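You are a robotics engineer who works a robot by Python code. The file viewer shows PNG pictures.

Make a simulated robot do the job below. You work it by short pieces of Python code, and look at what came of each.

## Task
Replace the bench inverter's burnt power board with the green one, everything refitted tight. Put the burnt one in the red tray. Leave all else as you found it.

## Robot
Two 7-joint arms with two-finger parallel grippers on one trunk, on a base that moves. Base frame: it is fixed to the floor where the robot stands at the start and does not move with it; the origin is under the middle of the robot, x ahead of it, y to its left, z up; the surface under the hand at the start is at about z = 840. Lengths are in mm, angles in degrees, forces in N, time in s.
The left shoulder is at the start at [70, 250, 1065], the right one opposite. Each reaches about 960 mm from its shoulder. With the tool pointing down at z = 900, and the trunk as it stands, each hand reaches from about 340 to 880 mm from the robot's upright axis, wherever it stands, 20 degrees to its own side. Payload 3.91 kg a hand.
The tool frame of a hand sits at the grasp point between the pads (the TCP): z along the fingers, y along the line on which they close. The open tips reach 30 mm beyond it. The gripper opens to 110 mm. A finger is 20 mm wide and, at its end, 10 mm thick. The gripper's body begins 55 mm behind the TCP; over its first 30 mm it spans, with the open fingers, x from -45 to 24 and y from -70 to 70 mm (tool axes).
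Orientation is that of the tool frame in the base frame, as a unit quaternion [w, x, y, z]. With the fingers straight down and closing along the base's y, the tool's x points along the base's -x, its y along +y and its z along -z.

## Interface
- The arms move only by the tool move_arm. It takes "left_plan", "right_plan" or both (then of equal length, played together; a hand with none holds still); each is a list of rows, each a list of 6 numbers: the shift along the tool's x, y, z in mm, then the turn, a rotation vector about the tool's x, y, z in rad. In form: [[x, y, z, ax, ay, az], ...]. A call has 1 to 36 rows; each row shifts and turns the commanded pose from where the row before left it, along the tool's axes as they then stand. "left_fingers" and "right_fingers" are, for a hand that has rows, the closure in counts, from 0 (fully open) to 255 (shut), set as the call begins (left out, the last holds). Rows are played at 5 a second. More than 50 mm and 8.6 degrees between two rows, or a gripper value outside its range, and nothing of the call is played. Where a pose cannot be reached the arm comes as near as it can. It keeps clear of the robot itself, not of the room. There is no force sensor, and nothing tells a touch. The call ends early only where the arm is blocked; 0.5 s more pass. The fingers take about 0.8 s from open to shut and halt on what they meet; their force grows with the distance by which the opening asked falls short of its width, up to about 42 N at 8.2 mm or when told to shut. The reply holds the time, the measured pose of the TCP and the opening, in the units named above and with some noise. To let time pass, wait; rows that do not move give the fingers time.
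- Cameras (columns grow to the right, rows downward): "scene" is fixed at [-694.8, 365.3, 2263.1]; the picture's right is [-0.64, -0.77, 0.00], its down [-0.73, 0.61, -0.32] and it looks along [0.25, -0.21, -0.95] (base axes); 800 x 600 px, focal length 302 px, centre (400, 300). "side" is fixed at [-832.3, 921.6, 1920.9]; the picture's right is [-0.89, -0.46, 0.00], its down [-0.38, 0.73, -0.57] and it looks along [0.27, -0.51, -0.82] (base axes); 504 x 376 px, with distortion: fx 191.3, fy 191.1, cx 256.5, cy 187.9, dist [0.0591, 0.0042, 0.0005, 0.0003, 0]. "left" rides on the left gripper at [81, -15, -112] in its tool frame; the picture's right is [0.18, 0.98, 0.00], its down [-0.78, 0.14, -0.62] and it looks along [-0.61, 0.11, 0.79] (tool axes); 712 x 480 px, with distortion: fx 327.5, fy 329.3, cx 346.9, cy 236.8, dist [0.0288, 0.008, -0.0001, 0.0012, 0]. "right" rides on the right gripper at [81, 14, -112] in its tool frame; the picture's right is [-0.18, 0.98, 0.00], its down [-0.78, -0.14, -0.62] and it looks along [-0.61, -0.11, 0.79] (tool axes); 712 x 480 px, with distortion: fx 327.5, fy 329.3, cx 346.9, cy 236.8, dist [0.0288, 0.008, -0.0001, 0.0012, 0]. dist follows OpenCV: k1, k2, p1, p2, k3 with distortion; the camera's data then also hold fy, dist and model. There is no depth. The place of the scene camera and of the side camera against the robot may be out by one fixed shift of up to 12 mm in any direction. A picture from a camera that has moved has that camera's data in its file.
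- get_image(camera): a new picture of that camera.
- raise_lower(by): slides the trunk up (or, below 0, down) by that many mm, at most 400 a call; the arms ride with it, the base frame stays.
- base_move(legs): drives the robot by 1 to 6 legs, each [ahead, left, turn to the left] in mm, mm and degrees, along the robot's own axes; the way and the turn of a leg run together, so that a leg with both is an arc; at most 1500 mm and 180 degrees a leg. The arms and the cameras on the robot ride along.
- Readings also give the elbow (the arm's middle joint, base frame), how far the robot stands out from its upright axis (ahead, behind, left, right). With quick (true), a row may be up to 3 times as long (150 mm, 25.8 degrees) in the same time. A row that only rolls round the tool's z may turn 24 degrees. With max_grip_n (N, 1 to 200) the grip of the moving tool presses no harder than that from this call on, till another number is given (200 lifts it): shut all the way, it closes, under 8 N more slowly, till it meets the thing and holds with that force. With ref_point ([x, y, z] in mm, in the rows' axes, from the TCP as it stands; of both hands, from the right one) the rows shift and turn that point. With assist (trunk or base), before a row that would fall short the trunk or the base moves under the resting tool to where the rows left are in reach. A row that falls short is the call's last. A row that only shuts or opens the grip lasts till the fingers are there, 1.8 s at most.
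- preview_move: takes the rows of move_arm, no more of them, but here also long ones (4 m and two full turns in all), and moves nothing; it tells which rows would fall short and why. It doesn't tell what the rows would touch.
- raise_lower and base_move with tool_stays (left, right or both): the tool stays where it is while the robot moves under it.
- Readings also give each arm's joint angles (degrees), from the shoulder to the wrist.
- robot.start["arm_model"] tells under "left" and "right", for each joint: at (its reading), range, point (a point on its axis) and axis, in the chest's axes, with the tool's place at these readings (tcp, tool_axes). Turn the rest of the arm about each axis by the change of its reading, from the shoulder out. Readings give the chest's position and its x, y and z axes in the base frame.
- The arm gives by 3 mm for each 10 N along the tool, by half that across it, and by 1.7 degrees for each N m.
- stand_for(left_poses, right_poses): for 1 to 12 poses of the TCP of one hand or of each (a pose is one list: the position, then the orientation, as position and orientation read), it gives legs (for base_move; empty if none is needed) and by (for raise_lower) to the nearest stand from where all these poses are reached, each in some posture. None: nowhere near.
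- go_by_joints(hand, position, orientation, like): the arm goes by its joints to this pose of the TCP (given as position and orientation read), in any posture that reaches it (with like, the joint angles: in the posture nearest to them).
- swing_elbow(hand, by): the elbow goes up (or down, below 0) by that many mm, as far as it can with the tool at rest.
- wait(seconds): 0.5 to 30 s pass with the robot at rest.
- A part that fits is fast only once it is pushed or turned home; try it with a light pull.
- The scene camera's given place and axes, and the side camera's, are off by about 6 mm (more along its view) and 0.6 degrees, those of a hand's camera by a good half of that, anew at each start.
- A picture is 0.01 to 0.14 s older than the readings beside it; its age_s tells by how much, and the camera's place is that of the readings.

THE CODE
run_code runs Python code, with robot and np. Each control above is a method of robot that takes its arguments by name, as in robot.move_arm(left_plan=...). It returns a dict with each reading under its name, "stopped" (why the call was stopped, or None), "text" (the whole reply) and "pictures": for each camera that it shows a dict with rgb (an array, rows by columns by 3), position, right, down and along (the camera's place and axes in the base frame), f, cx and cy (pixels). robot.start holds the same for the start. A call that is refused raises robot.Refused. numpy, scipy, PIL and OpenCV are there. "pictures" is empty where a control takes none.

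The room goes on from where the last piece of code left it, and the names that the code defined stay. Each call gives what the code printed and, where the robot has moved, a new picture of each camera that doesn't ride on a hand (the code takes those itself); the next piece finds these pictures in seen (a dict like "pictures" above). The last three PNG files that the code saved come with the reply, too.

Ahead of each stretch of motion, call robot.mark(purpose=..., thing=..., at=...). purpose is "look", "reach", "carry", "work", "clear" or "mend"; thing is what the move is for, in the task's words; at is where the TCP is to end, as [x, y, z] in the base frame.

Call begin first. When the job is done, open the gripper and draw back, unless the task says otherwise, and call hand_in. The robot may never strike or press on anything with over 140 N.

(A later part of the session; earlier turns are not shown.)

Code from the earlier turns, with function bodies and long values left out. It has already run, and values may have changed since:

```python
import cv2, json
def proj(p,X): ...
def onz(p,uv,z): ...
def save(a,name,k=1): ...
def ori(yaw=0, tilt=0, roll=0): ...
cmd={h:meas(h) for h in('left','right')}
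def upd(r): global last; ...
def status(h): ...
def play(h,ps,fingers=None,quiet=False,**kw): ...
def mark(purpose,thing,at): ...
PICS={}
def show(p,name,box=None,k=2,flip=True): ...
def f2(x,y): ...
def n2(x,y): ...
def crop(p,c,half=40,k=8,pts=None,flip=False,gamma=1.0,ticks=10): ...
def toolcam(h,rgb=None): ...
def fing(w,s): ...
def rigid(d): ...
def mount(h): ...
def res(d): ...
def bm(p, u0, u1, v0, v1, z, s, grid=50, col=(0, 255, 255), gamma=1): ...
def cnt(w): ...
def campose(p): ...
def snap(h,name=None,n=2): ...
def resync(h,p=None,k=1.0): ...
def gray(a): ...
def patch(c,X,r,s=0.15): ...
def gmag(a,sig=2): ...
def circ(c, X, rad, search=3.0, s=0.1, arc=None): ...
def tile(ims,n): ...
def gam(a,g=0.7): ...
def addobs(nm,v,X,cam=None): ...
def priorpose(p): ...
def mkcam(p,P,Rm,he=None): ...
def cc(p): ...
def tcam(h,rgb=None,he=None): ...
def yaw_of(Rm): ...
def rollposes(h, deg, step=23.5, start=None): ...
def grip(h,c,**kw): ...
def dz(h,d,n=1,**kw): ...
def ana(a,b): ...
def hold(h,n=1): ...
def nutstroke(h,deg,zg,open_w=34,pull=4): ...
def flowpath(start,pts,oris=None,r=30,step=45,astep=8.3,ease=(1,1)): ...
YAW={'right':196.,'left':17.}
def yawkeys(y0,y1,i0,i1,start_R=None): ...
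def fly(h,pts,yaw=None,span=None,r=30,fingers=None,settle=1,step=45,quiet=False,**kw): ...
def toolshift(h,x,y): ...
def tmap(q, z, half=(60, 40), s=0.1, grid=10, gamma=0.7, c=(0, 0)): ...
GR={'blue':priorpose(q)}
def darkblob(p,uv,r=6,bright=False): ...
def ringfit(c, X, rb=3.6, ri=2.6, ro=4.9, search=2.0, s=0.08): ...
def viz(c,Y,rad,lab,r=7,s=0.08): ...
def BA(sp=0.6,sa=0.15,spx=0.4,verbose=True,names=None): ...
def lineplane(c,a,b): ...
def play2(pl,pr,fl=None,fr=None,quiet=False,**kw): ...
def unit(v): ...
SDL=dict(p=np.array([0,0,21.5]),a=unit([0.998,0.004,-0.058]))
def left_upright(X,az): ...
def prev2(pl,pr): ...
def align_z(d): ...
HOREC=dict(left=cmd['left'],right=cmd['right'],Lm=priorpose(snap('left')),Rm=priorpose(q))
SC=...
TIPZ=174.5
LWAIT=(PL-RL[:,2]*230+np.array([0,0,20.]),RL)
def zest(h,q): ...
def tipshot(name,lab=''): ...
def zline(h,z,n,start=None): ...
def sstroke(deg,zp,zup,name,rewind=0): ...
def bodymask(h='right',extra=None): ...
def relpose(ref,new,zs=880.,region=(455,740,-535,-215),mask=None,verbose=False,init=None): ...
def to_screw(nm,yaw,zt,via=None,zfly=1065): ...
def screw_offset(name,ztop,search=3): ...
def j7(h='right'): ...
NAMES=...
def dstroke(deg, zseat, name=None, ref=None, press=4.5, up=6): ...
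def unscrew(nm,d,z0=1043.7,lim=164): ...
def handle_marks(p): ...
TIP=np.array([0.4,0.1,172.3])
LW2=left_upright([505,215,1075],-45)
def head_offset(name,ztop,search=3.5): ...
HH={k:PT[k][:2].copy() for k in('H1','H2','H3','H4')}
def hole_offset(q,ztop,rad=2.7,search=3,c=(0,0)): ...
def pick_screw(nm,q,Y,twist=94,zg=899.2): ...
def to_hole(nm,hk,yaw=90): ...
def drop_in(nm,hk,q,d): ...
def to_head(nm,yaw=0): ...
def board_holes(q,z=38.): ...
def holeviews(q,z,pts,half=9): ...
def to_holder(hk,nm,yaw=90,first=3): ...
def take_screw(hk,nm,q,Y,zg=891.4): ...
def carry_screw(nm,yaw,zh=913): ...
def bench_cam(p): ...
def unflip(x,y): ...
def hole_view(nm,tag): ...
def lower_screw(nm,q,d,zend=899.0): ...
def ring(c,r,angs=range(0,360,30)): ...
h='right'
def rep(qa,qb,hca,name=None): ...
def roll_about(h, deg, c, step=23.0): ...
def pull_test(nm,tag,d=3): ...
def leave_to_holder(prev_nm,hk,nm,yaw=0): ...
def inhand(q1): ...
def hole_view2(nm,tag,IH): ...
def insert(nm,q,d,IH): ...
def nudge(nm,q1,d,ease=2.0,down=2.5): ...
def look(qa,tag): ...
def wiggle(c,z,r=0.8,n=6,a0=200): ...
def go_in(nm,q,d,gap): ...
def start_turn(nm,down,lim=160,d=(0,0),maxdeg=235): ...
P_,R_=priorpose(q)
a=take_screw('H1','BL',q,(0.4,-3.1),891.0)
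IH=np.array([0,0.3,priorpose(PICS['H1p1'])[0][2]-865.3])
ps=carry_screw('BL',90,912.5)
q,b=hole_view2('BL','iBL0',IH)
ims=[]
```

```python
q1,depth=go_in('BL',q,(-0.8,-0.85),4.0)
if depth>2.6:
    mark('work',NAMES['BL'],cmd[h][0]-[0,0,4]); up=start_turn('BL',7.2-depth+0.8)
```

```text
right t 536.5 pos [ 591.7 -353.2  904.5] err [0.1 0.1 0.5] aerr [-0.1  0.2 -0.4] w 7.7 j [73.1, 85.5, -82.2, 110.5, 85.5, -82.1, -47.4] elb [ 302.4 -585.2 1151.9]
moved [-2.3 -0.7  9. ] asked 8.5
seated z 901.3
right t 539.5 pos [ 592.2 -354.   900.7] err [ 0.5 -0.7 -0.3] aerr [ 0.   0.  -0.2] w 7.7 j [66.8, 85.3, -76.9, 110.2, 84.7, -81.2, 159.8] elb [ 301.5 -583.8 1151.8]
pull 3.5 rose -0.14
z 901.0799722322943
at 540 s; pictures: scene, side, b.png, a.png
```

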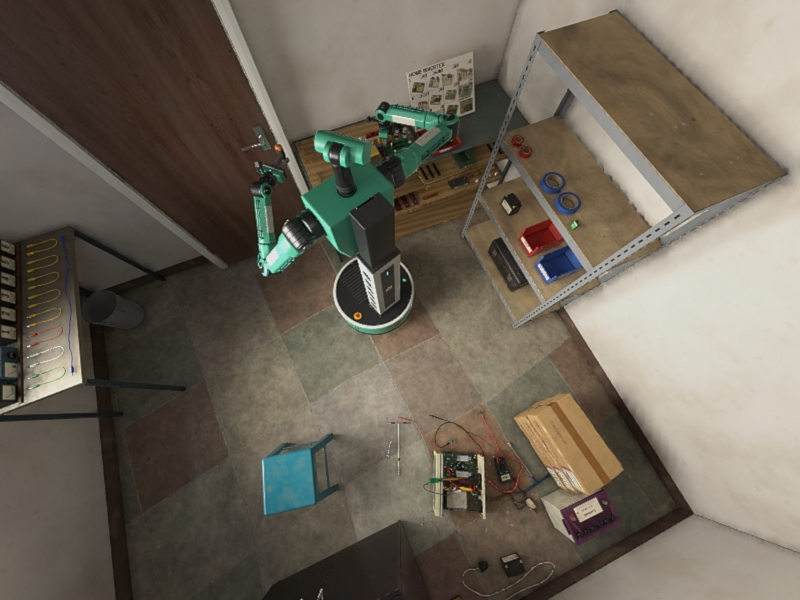

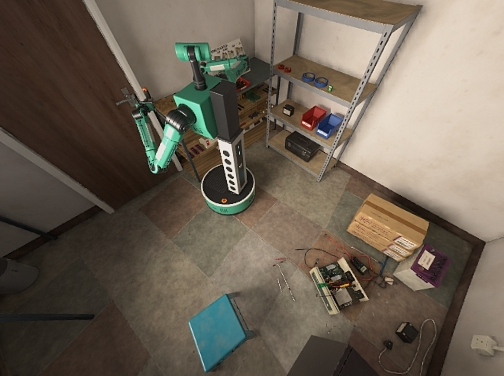

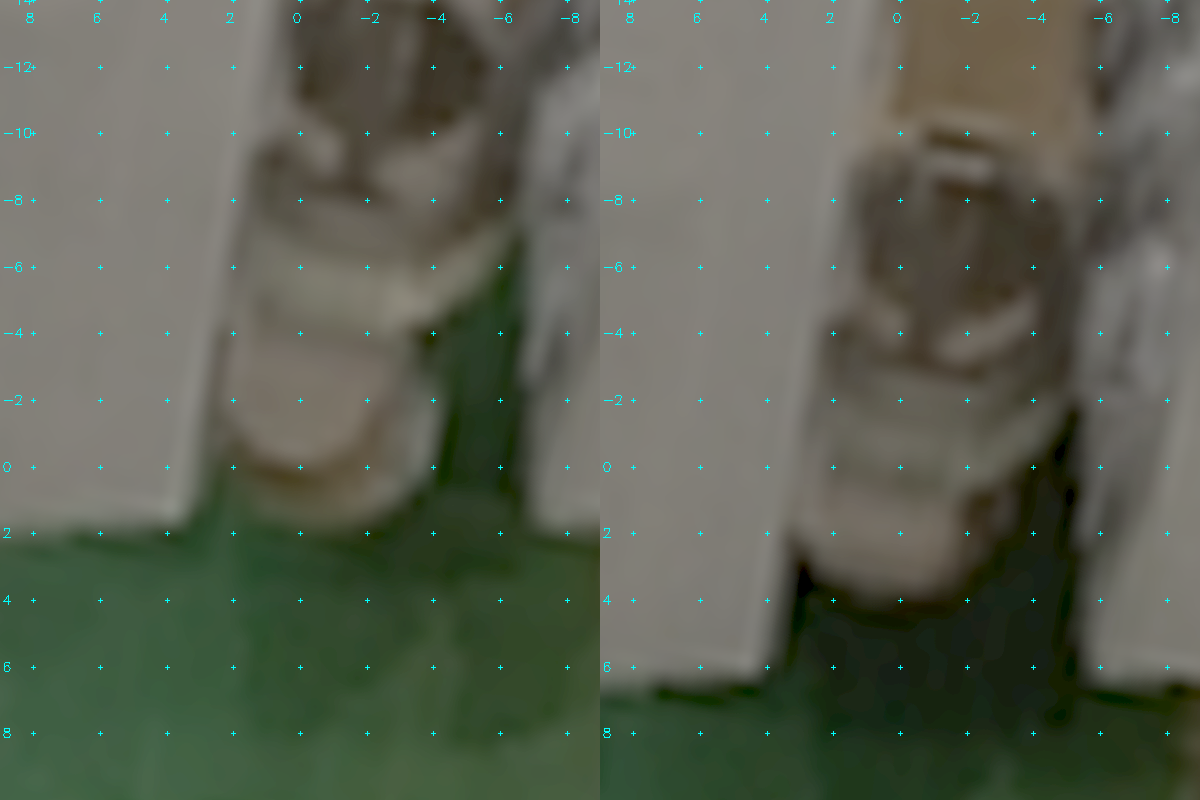

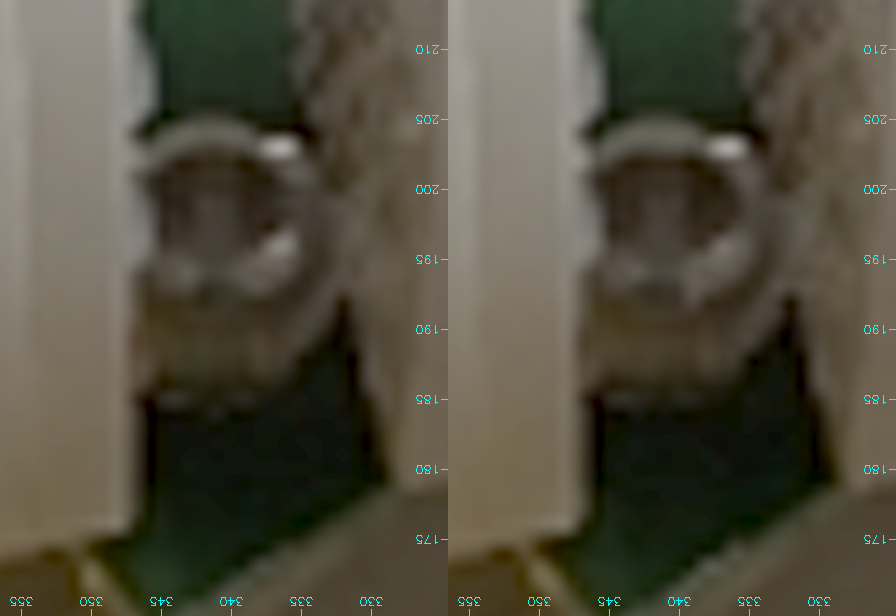

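```python
print(HOREC); print(SDL); print('LW2',LW2); print('cmd left',cmd['left']); print(TIP,TIPZ, GR['sd'])
for k in ['sd2','ho0','ho0L','ho1','ho1L','ho2','ho3','ho3L','ho4L','lw']:
    p=PICS[k]; P_,R_=priorpose(p); print(k,p['hand'],np.round(P_,1),round(yaw_of(R_),1),'z',np.round(R_[:,2],2),p['w'],p['t'])
status('left')
ql=snap('left','lw2',2)
ims=[]
for k in ['ho0','ho1','ho2','ho0L','ho4L','lw2']:
    a=gam(PICS[k]['rgb'])[::-1,::-1].copy(); cv2.putText(a,k,(5,20),0,0.7,(255,255,0),2); ims.append(cv2.resize(a,(623,420)))
save(tile(ims,3),'a.png')
```

```text
{'left': (array([ 587.7, -119.8, 1011.2]), array([[ 0. , -0.9,  0.3],
       [-0.1, -0.3, -0.9],
       [ 1. ,  0. , -0.1]])), 'right': (array([ 594.7, -139.8, 1062.7]), array([[-0.8, -0.5,  0. ],
       [-0.5,  0.8,  0. ],
       [-0. , -0. , -1. ]])), 'Lm': (array([ 587.3, -119.5, 1010.9]), array([[ 0. , -0.9,  0.3],
       [-0.1, -0.3, -0.9],
       [ 1. , -0. , -0.1]])), 'Rm': (array([ 593.4, -139.9, 1064. ]), array([[-0.8, -0.6,  0. ],
       [-0.6,  0.8, -0. ],
       [-0. , -0. , -1. ]]))}
{'p': array([ 0. ,  0. , 21.5]), 'a': array([ 1. ,  0. , -0.1])}
LW2 (array([ 489.8,  230.2, 1076.2]), array([[ 0. , -0.7,  0.7],
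       [-0. , -0.7, -0.7],
       [ 1. ,  0. , -0.1]]))
cmd left (array([ 489.8,  230.2, 1076.2]), array([[ 0. , -0.7,  0.7],
       [-0. , -0.7, -0.7],
       [ 1. ,  0. , -0.1]]))
[  0.4   0.1 172.3] 174.5 (array([617.8, -78.7, 884.6]), array([[ 0.1, -1. ,  0. ],
       [-1. , -0.1,  0. ],
       [-0. , -0. , -1. ]]))
sd2 left [617.9 -77.8 983.4] 94.0 z [ 0.  0. -1.] 26.2 144.0
ho0 right [ 595.4 -139.6 1138.6] 20.2 z [-0. -0. -1.] 47.5 147.3
ho0L left [ 587.5 -119.4 1010.9] 109.0 z [ 0.3 -0.9 -0.1] 26.2 147.3
ho1 right [ 593.2 -139.7 1063.8] 33.4 z [ 0. -0. -1.] 47.5 148.7
ho1L left [ 587.3 -119.4 1011.1] 108.8 z [ 0.3 -0.9 -0.1] 26.2 148.7
ho2 right [ 593.4 -139.8 1063.9] 33.4 z [ 0. -0. -1.] 29.2 149.7
ho3 right [ 591.5 -139.6 1121.9] 33.8 z [ 0. -0. -1.] 29.2 327.5
ho3L left [ 588.4 -118.9 1068.3] 110.4 z [ 0.3 -0.9 -0.1] 50.4 327.5
ho4L left [ 585.9 -120.2 1068.6] 109.9 z [ 0.3 -0.9 -0.1] 26.6 328.8
lw left [ 490.7  229.8 1076.2] 136.8 z [ 0.7 -0.7 -0.1] 26.6 333.3
left t 540.2 pos [ 490.2  229.3 1076.5] err [ 0.3 -0.8  0.3] aerr [ 0.  -0.1  0.1] w 26.3 j [23.9, 28.2, -19.5, 126.9, 70.8, -48.2, 162.8] elb [ 94.2 480.9 851.5]
at 540 s; pictures: a.png
```

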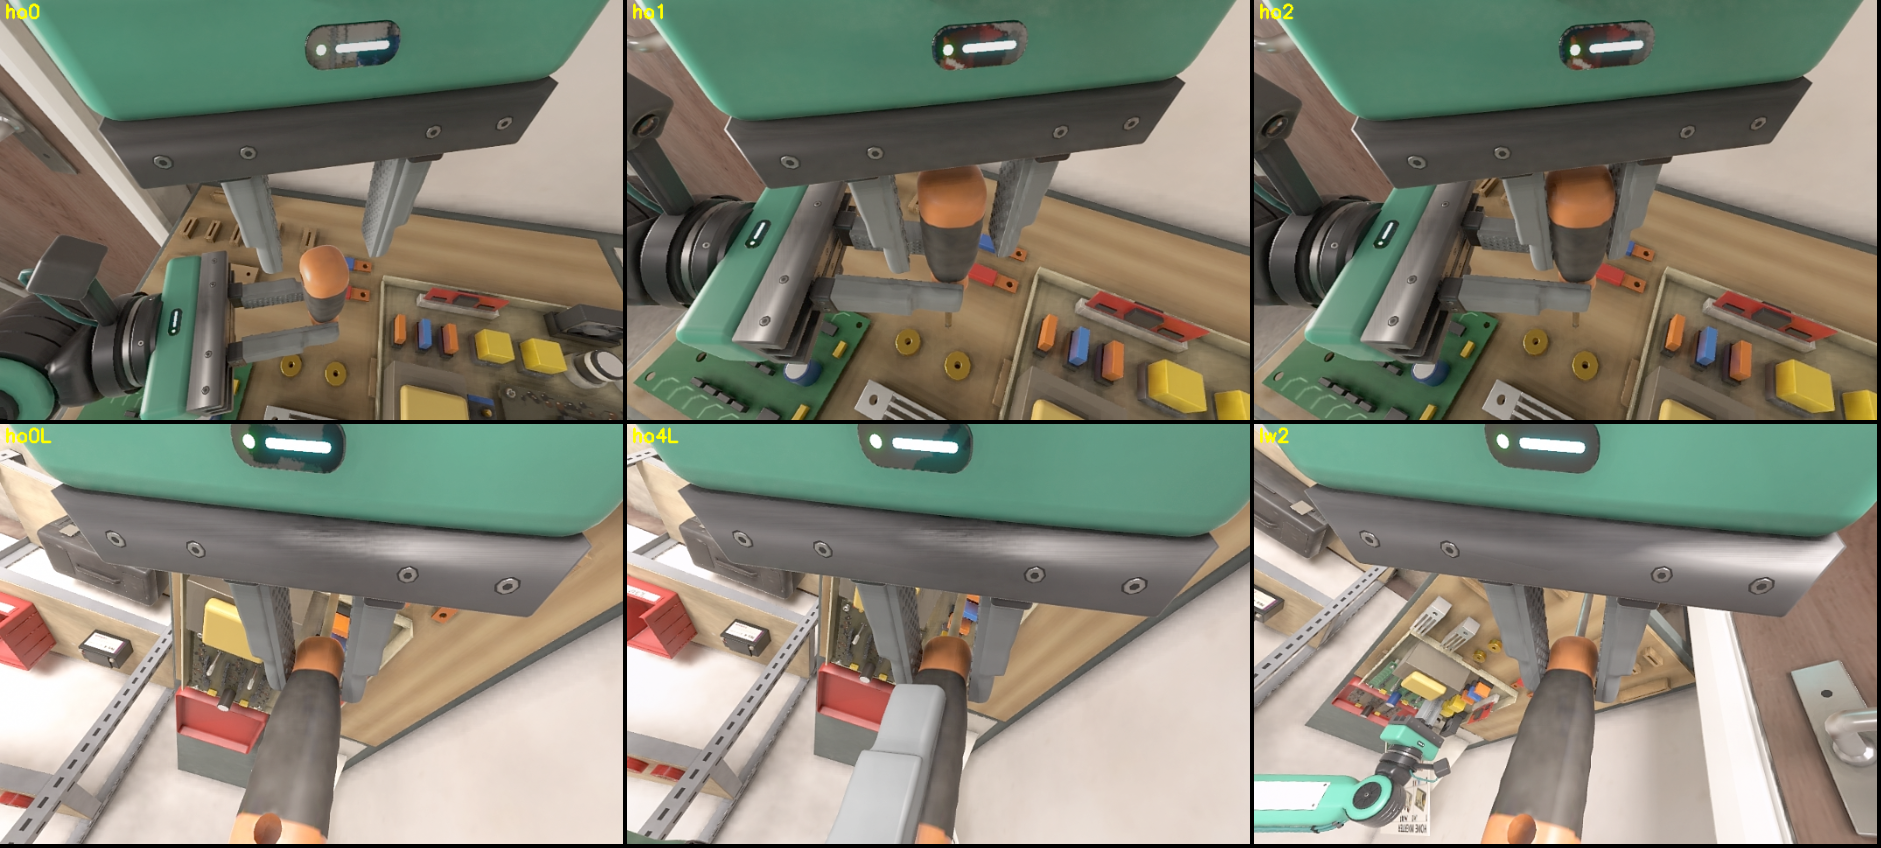

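```python
mark('clear',NAMES['BL'],cmd[h][0]+[0,0,40]); grip(h,cnt(13.5),quiet=True)
up=flowpath(cmd[h],[[*cmd[h][0][:2],945]],None,ease=(1,0))
DZ=np.array([0,0,58.])
PLh=HOREC['Lm'][0]+DZ; RLh=HOREC['Lm'][1]; PRh=HOREC['Rm'][0]+DZ
pr=flowpath(up[-1],[[592,-354,1040],[593,-260,1197],PRh+[0,0,75]],yawkeys(YAW[h],33.4,0.1,2.7),r=60,ease=(0,1))
pl=flowpath(cmd['left'],[PLh],[(1,RLh)],step=28)
print(len(up),len(pr),len(pl),YAW)
pl=[cmd['left']]*max(0,len(pr)-len(pl)+1)+pl
_=prev2([cmd['left']]*len(up)+pl,up+pr)
```

```text
2 21 15 {'right': -117.5, 'left': 93.9}
every row is in reach
at 541 s; pictures: scene, side
```

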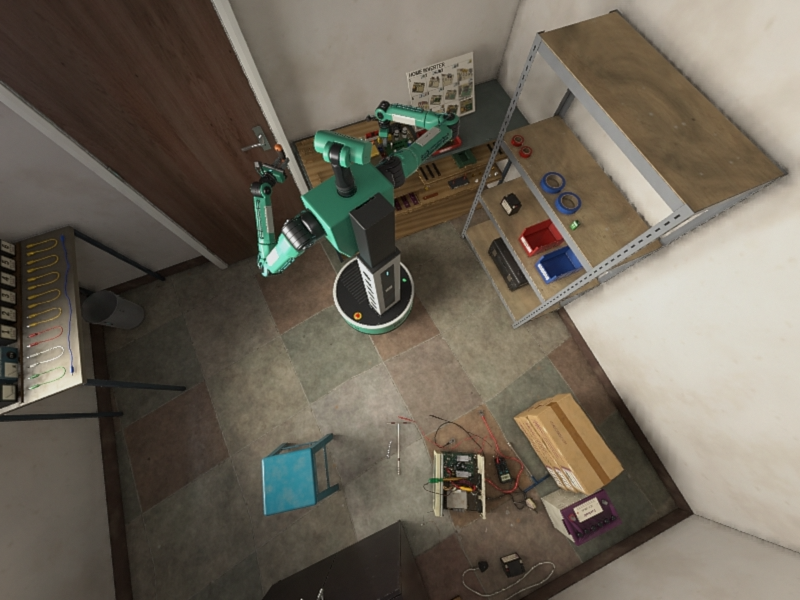

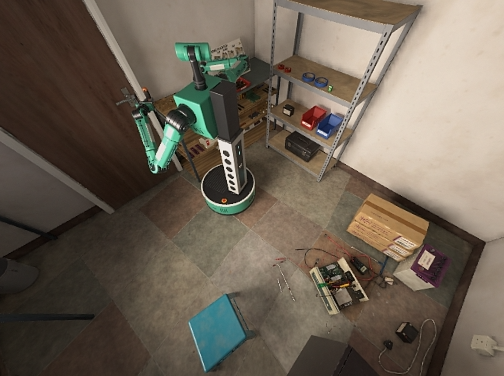

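```python
mark('reach','screwdriver',PRh)
play(h,up,quiet=True)
pr=flowpath(up[-1],[[592,-354,1040],[593,-260,1202],PRh+[0,0,80]],yawkeys(YAW[h],33.4,0.1,2.7),r=60,ease=(0,1))
pl=flowpath(cmd['left'],[PLh],[(1,RLh)],step=28); pl=[cmd['left']]*max(0,len(pr)-len(pl))+pl
play2(pl+[pl[-1]],pr+[pr[-1]],fr=cnt(48)); YAW['right']=33.4
q=snap('right','ho5',3); ql=snap('left','ho5L',3)
Pr,Rr=priorpose(q); Pl,Rl=priorpose(ql)
# the screwdriver's axis from the left pose, in the right tool frame; the same for the first handover
def axis_in_right(qr,ql_):
    Pr,Rr=priorpose(qr); Pl,Rl=priorpose(ql_); return Rr.T@(Pl+Rl@SDL['p']-Pr), Rr.T@Rl@SDL['a']
for a_,b_ in(('ho0','ho0L'),('ho1','ho1L'),('ho3','ho4L'),('ho5','ho5L')):
    p_,d_=axis_in_right(PICS[a_],PICS[b_]); print(a_,np.round(p_,2),np.round(d_,3))
p_,d_=axis_in_right(q,ql)
p0,d0=axis_in_right(PICS['ho0'],PICS['ho0L'])
save(np.hstack([tmap(PICS['ho0'],p0[2]-80,(25,25),0.08,grid=5),tmap(q,p_[2]-80,(25,25),0.08,grid=5)]),'a.png')
save(np.hstack([tmap(PICS['ho0L'],20.5,(60,25),0.12,grid=10,c=(20,0)),tmap(ql,20.5,(60,25),0.12,grid=10,c=(20,0))]),'b.png')
```

```text
left t 547.0 pos [ 586.1 -120.  1071. ] err [-1.2 -0.4  2.1] aerr [-0.2 -0.2  0.1] w 26.3 j [42.6, -9.0, -46.6, 91.5, 69.5, -45.2, 148.2] elb [280.4 265.6 886.2]
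right t 547.0 pos [ 594.  -139.2 1203.1] err [0.6 0.6 1.1] aerr [ 0.1  0.2 -0.1] w 47.9 j [116.5, 55.0, -89.5, 103.1, 110.5, -107.8, 35.0] elb [ 444.  -456.2 1274.4]
ho0 [ -0.2   0.1 128.8] [ 0.  0. -1.]
ho1 [-1.1 -0.3 54. ] [ 0. -0. -1.]
ho3 [-0.8 -1.  54.6] [ 0. -0. -1.]
ho5 [  1.   -0.7 134.2] [ 0.  0. -1.]
at 547 s; pictures: scene, side, a.png, b.png
```

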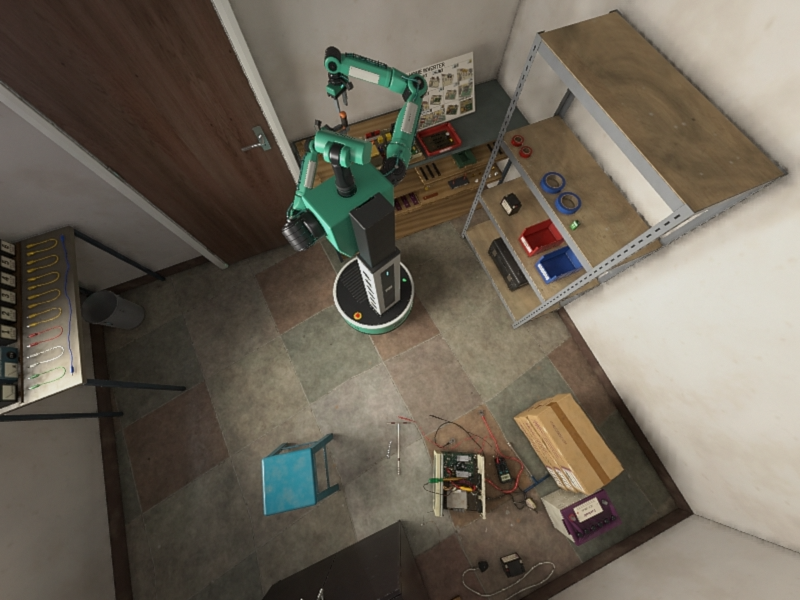

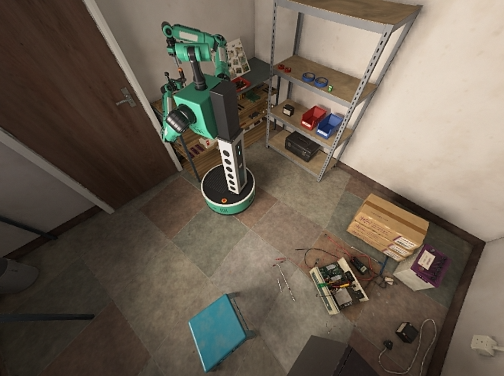

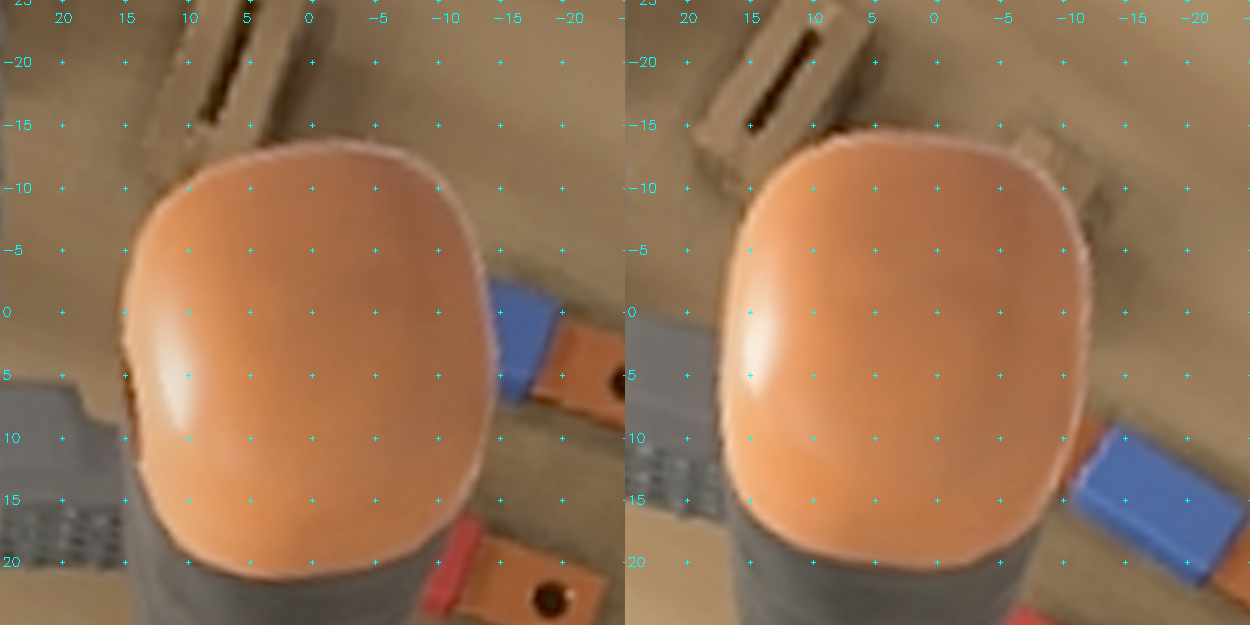

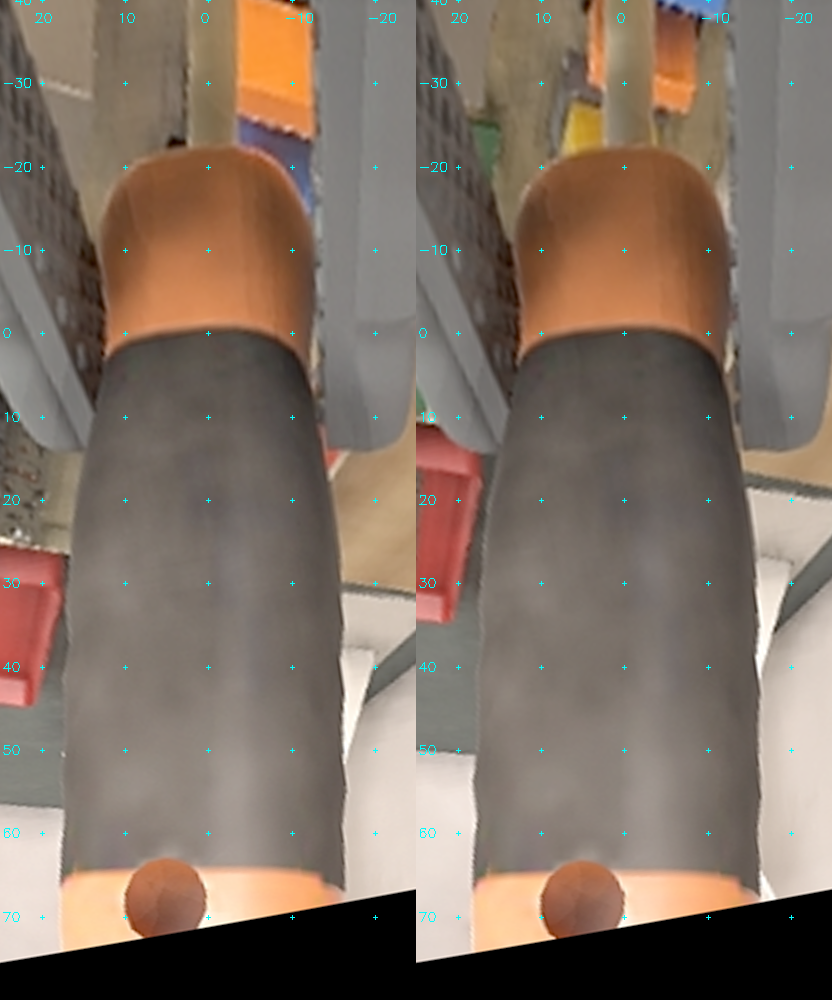

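```python
resync('right',q,0.8); resync('left',ql,0.8)
P=toolshift('right',0.4,2.3); P[2]=cmd['right'][0][2]-(p_[2]-54.0)
ps=flowpath(cmd['right'],[[P[0],P[1],cmd['right'][0][2]-12],P],None,r=5,step=25); play('right',ps+[ps[-1]])
q=snap('right','ho6',3); ql=snap('left','ho6L',3)
print(axis_in_right(q,ql))
save(np.hstack([tmap(PICS[k],-20,(35,25),0.08,grid=5,c=(15,0)) for k in('ho1','ho6')]),'a.png')
save(np.hstack([tmap(PICS[k],20.5,(60,25),0.12,grid=10,c=(20,0)) for k in('ho1L','ho6L')]),'b.png')
```

```text
right t 548.5 pos [ 592.3 -138.8 1121.5] err [-0.2 -1.5 -1.2] aerr [0.  0.  0.1] w 47.9 j [110.4, 58.1, -92.7, 109.3, 105.1, -100.2, 36.0] elb [ 441.8 -470.1 1245.5]
(array([-1.3, -1.7, 52.8]), array([ 0.,  0., -1.]))
at 549 s; pictures: scene, side, a.png, b.png
```

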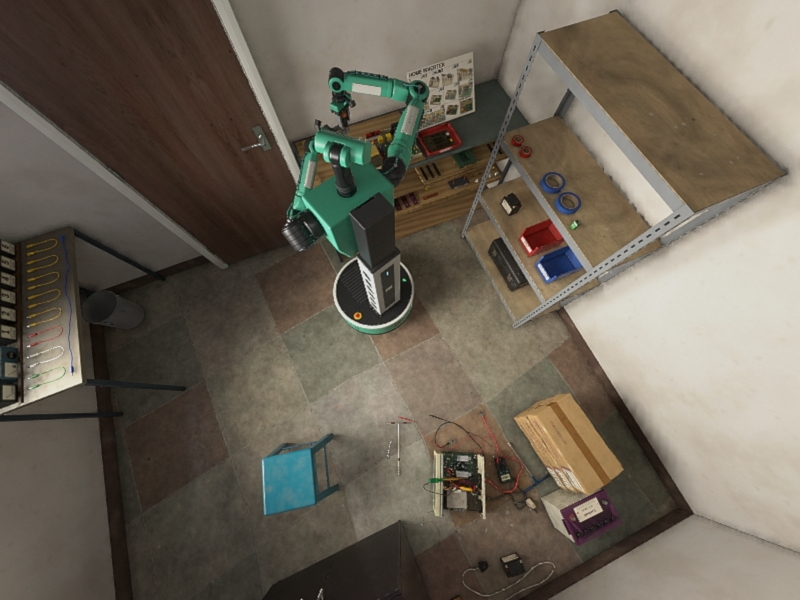

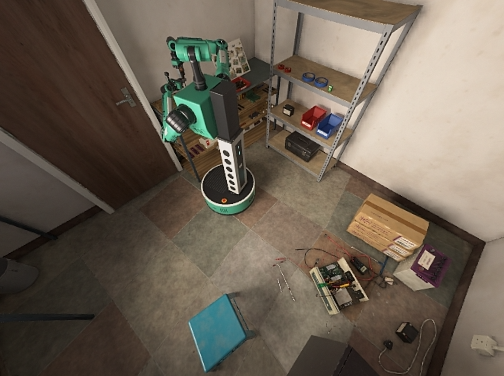

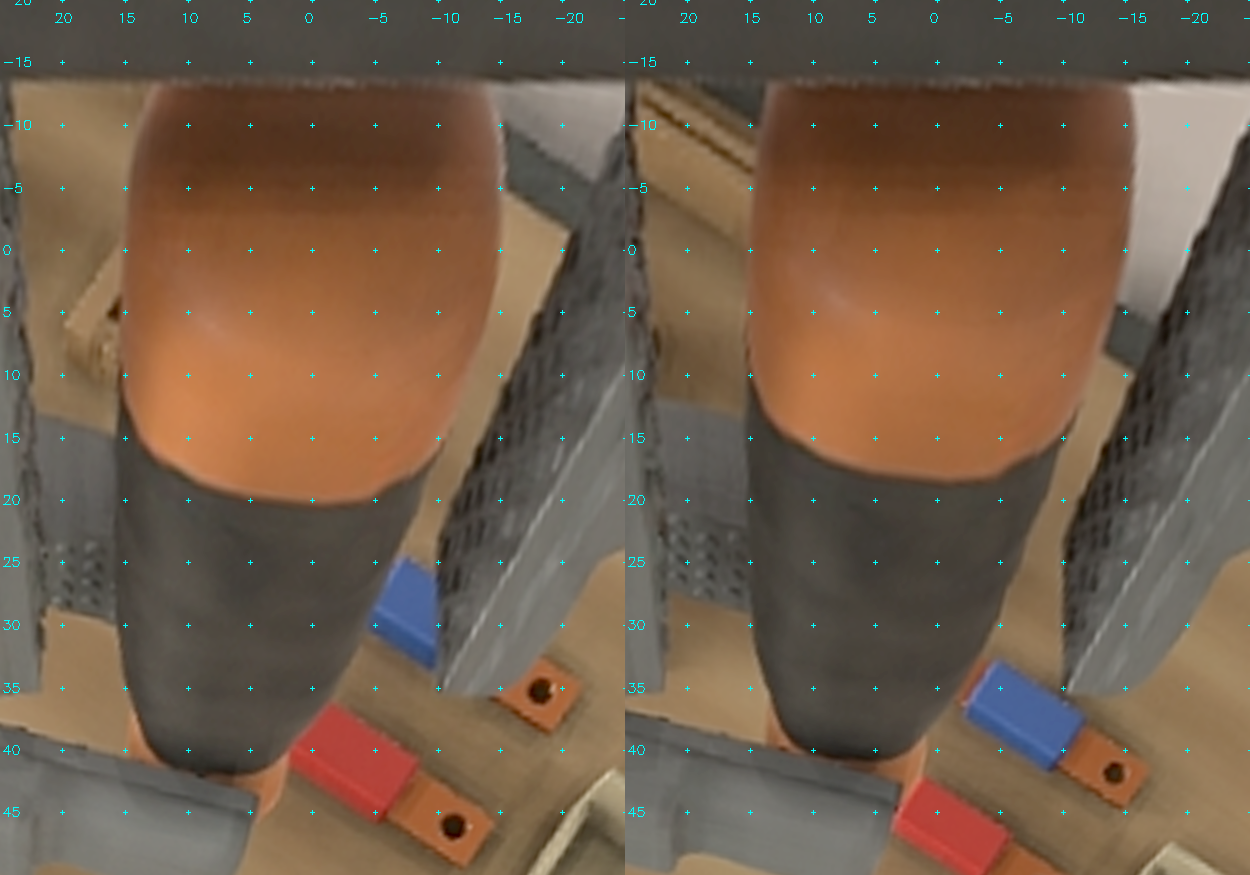

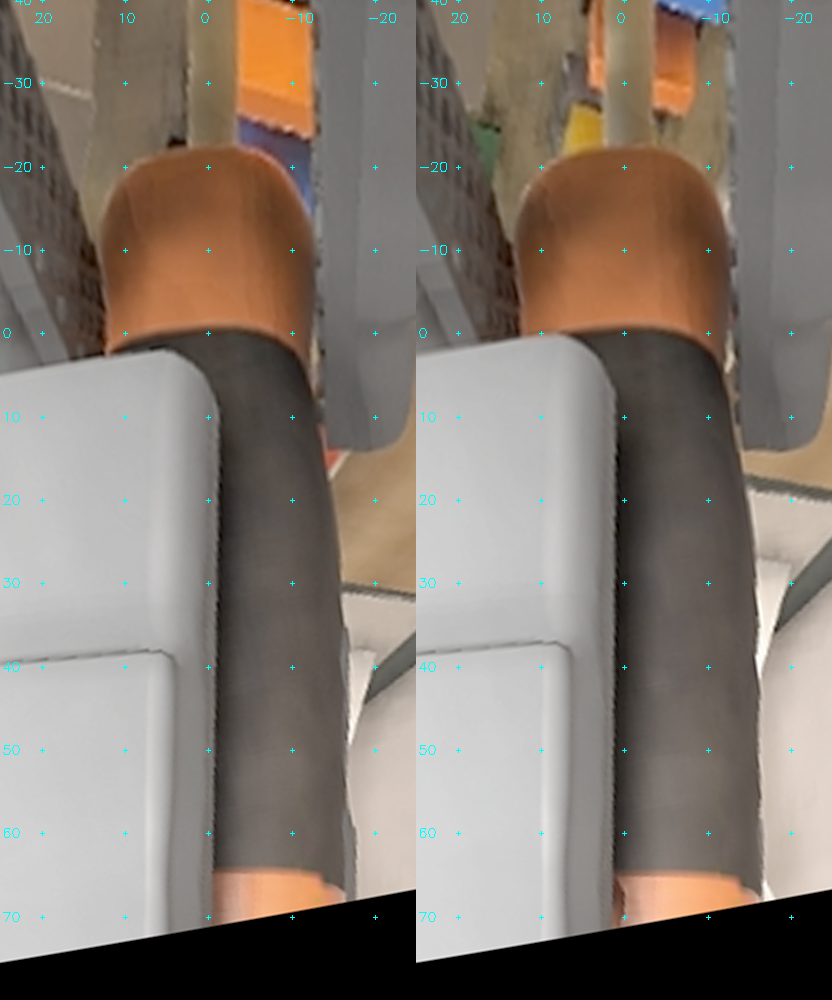

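```python
grip('right',255,max_grip_n=200)
print(LWAIT)
q=snap('right','ho7',3)
save(np.hstack([tmap(PICS[k],-20,(35,25),0.08,grid=5,c=(15,0)) for k in('ho2','ho7')]),'a.png')
```

```text
right t 549.6 pos [ 591.9 -138.8 1121.4] err [-0.5 -1.4 -1.3] aerr [-0.1 -0.  -0. ] w 29.4 j [110.4, 58.1, -92.6, 109.4, 105.0, -100.2, 36.1] elb [ 441.8 -470.1 1245.5]
(array([ 509.1,   95.9, 1044.6]), array([[ 0. , -0.9,  0.3],
       [-0.1, -0.3, -0.9],
       [ 1. ,  0. , -0.1]]))
at 550 s; pictures: scene, side, a.png
```

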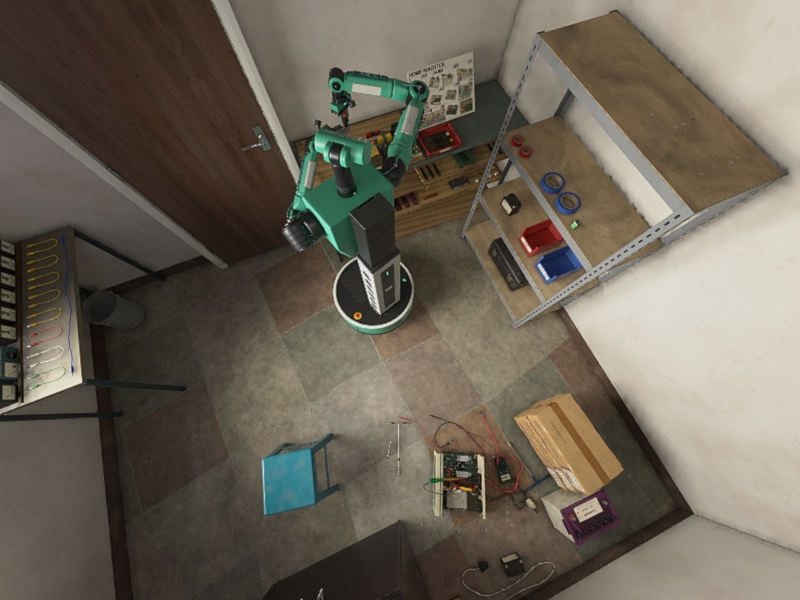

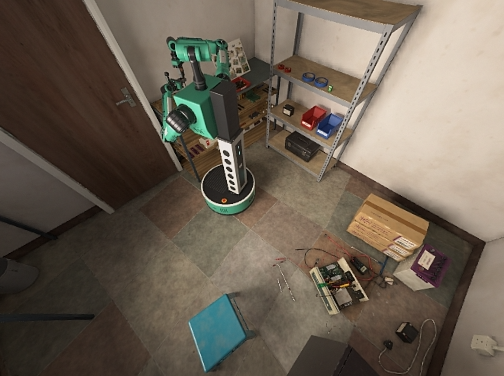

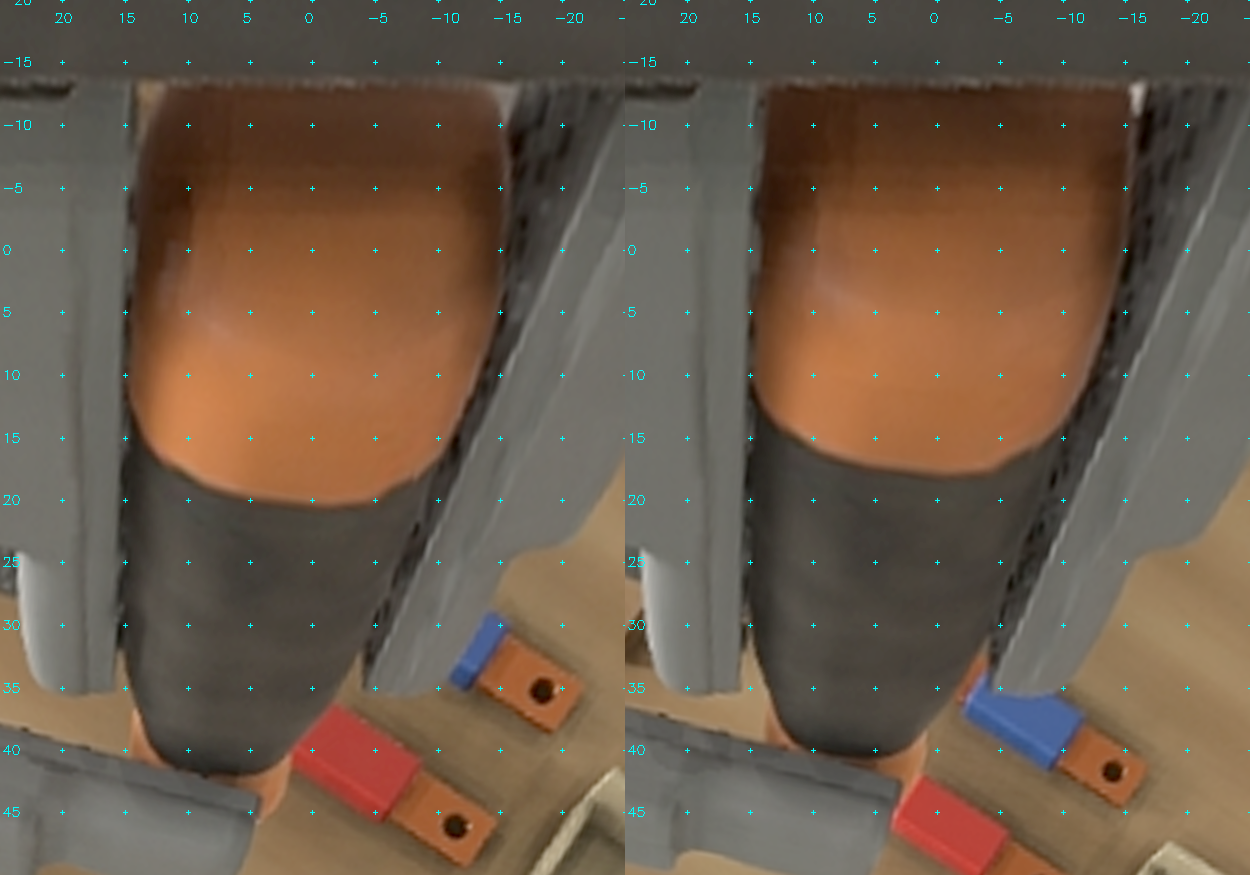

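```python
mark('clear','screwdriver',cmd['left'][0]); grip('left',cnt(50),quiet=True)
HOREC2={'Lm':priorpose(ql),'Rm':priorpose(q)}
TIP=np.array([-0.6,-0.3,170.8])
mark('carry','screwdriver',[*SC['BL'],1046])
PL_,RL_=cmd['left']; pl=flowpath(cmd['left'],[PL_-RL_[:,2]*90],None,step=30)
yw=125; tgt=np.array([*(SC['BL']-(ori(yw)@TIP)[:2]),1057.])
Pr_=cmd['right'][0]
pr=[cmd['right']]*2+flowpath(cmd['right'],[[tgt[0],tgt[1],Pr_[2]],tgt],yawkeys(YAW['right'],yw,0.15,1.9),r=25,step=35)
print(len(pl),len(pr))
play2(pl,pr+[pr[-1]]); YAW['right']=yw
q,a=tipshot('tBL_hov'); 
save(np.hstack([crop(PICS[k],(344,108),(16,20),14,gamma=0.6,ticks=5)[::-1,::-1] for k in('s0','BR_hov','FL_hov','tBL_hov')]),'a.png'); show(q,'b.png',k=2)
```

```text
5 16
left t 553.8 pos [ 556.5  -34.5 1073.9] err [ 1.1  0.9 -0.9] aerr [-0.2  0.   0. ] w 50.4 j [40.0, 1.0, -42.5, 102.6, 74.4, -49.4, 149.5] elb [251.4 332.7 869.5]
right t 553.8 pos [ 589.6 -355.9 1055.6] err [-1.3 -1.1 -1.4] aerr [ 0.   0.1 -0. ] w 29.4 j [99.8, 85.5, -87.9, 110.3, 94.7, -100.9, -82.8] elb [ 307.1 -583.  1177.6]
at 554 s; pictures: scene, side, a.png, b.png
```

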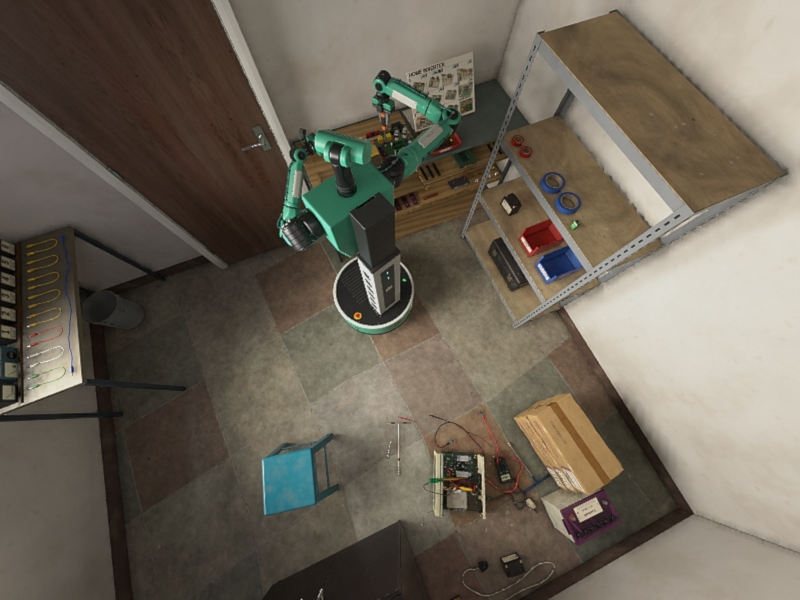

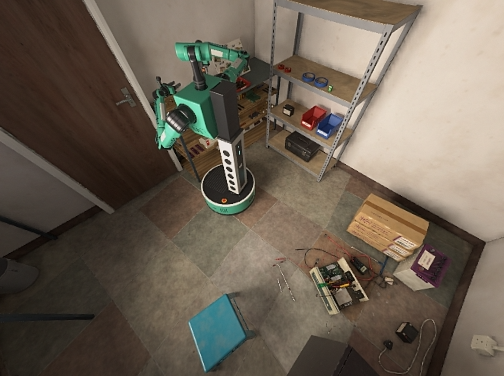

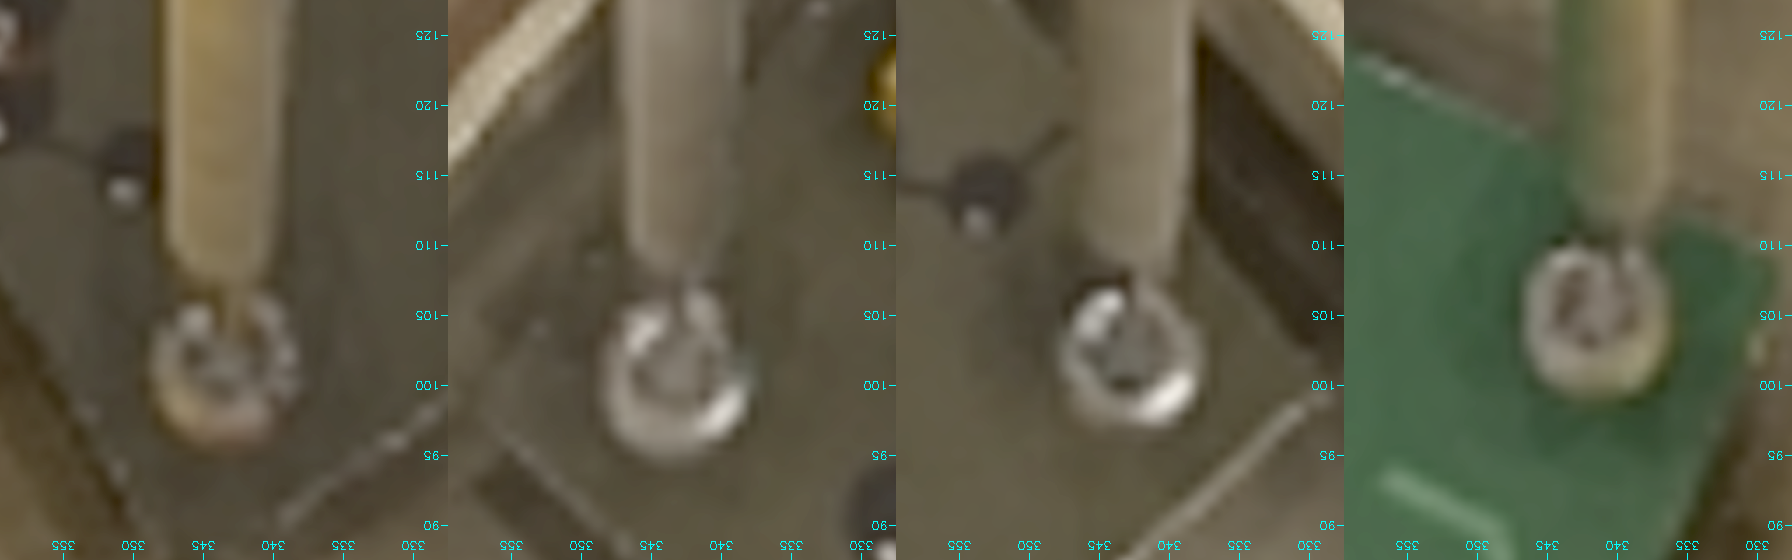

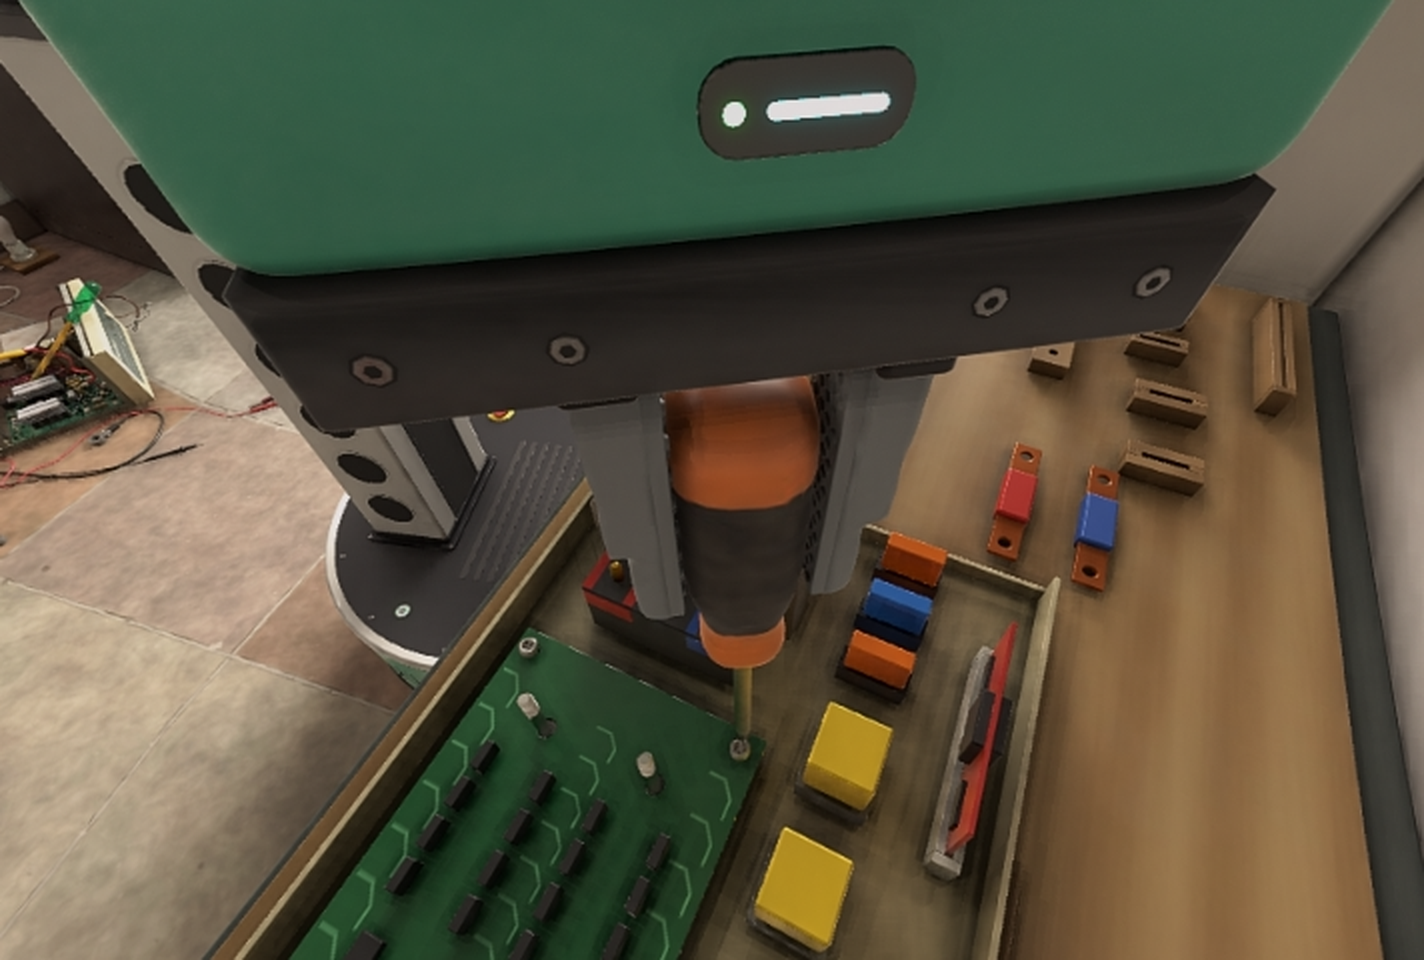

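```python
def tool_on_z(uv,z):
    return onz(tcam('right'),uv,z)[0]
print('old',tool_on_z((343.4,106.5),172.3),'new',tool_on_z((340.0,110.1),170.8))
# register the shaft between old and new pictures
q=snap('right','tBL_hov',8)
P_,R_=priorpose(q); z=P_[2]-873.6
Y=ringfit(tcam('right',q['rgb']),np.array([0,-1.5,z]),search=3); print('head',Y, 'expected',R_.T@(np.array([*SC['BL'],873.6])-P_))
uv=proj(tcam('right'),Y+np.array([[3.6*np.cos(t),3.6*np.sin(t),0] for t in np.arange(0,6.28,0.785)]))
save(np.hstack([crop(PICS[k],(342,125),(24,40),10,gamma=0.6,ticks=5)[::-1,::-1] for k in('FL_hov','FL_u0','tBL_hov')]),'a.png')
save(np.hstack([crop(q,(342,108),(12,14),24,gamma=0.6,ticks=2)[::-1,::-1],crop(q,(342,108),(12,14),24,uv,gamma=0.6,ticks=2)[::-1,::-1],crop(PICS['FL_hov'],(342,108),(12,14),24,gamma=0.6,ticks=2)[::-1,::-1]]),'b.png')
```

```text
old [  0.7   0.4 172.3] new [ -1.2  -2.8 170.8]
head [ -0.7  -1.7 182.3] expected [ -1.   -1.9 182.3]
at 554 s; pictures: a.png, b.png
```

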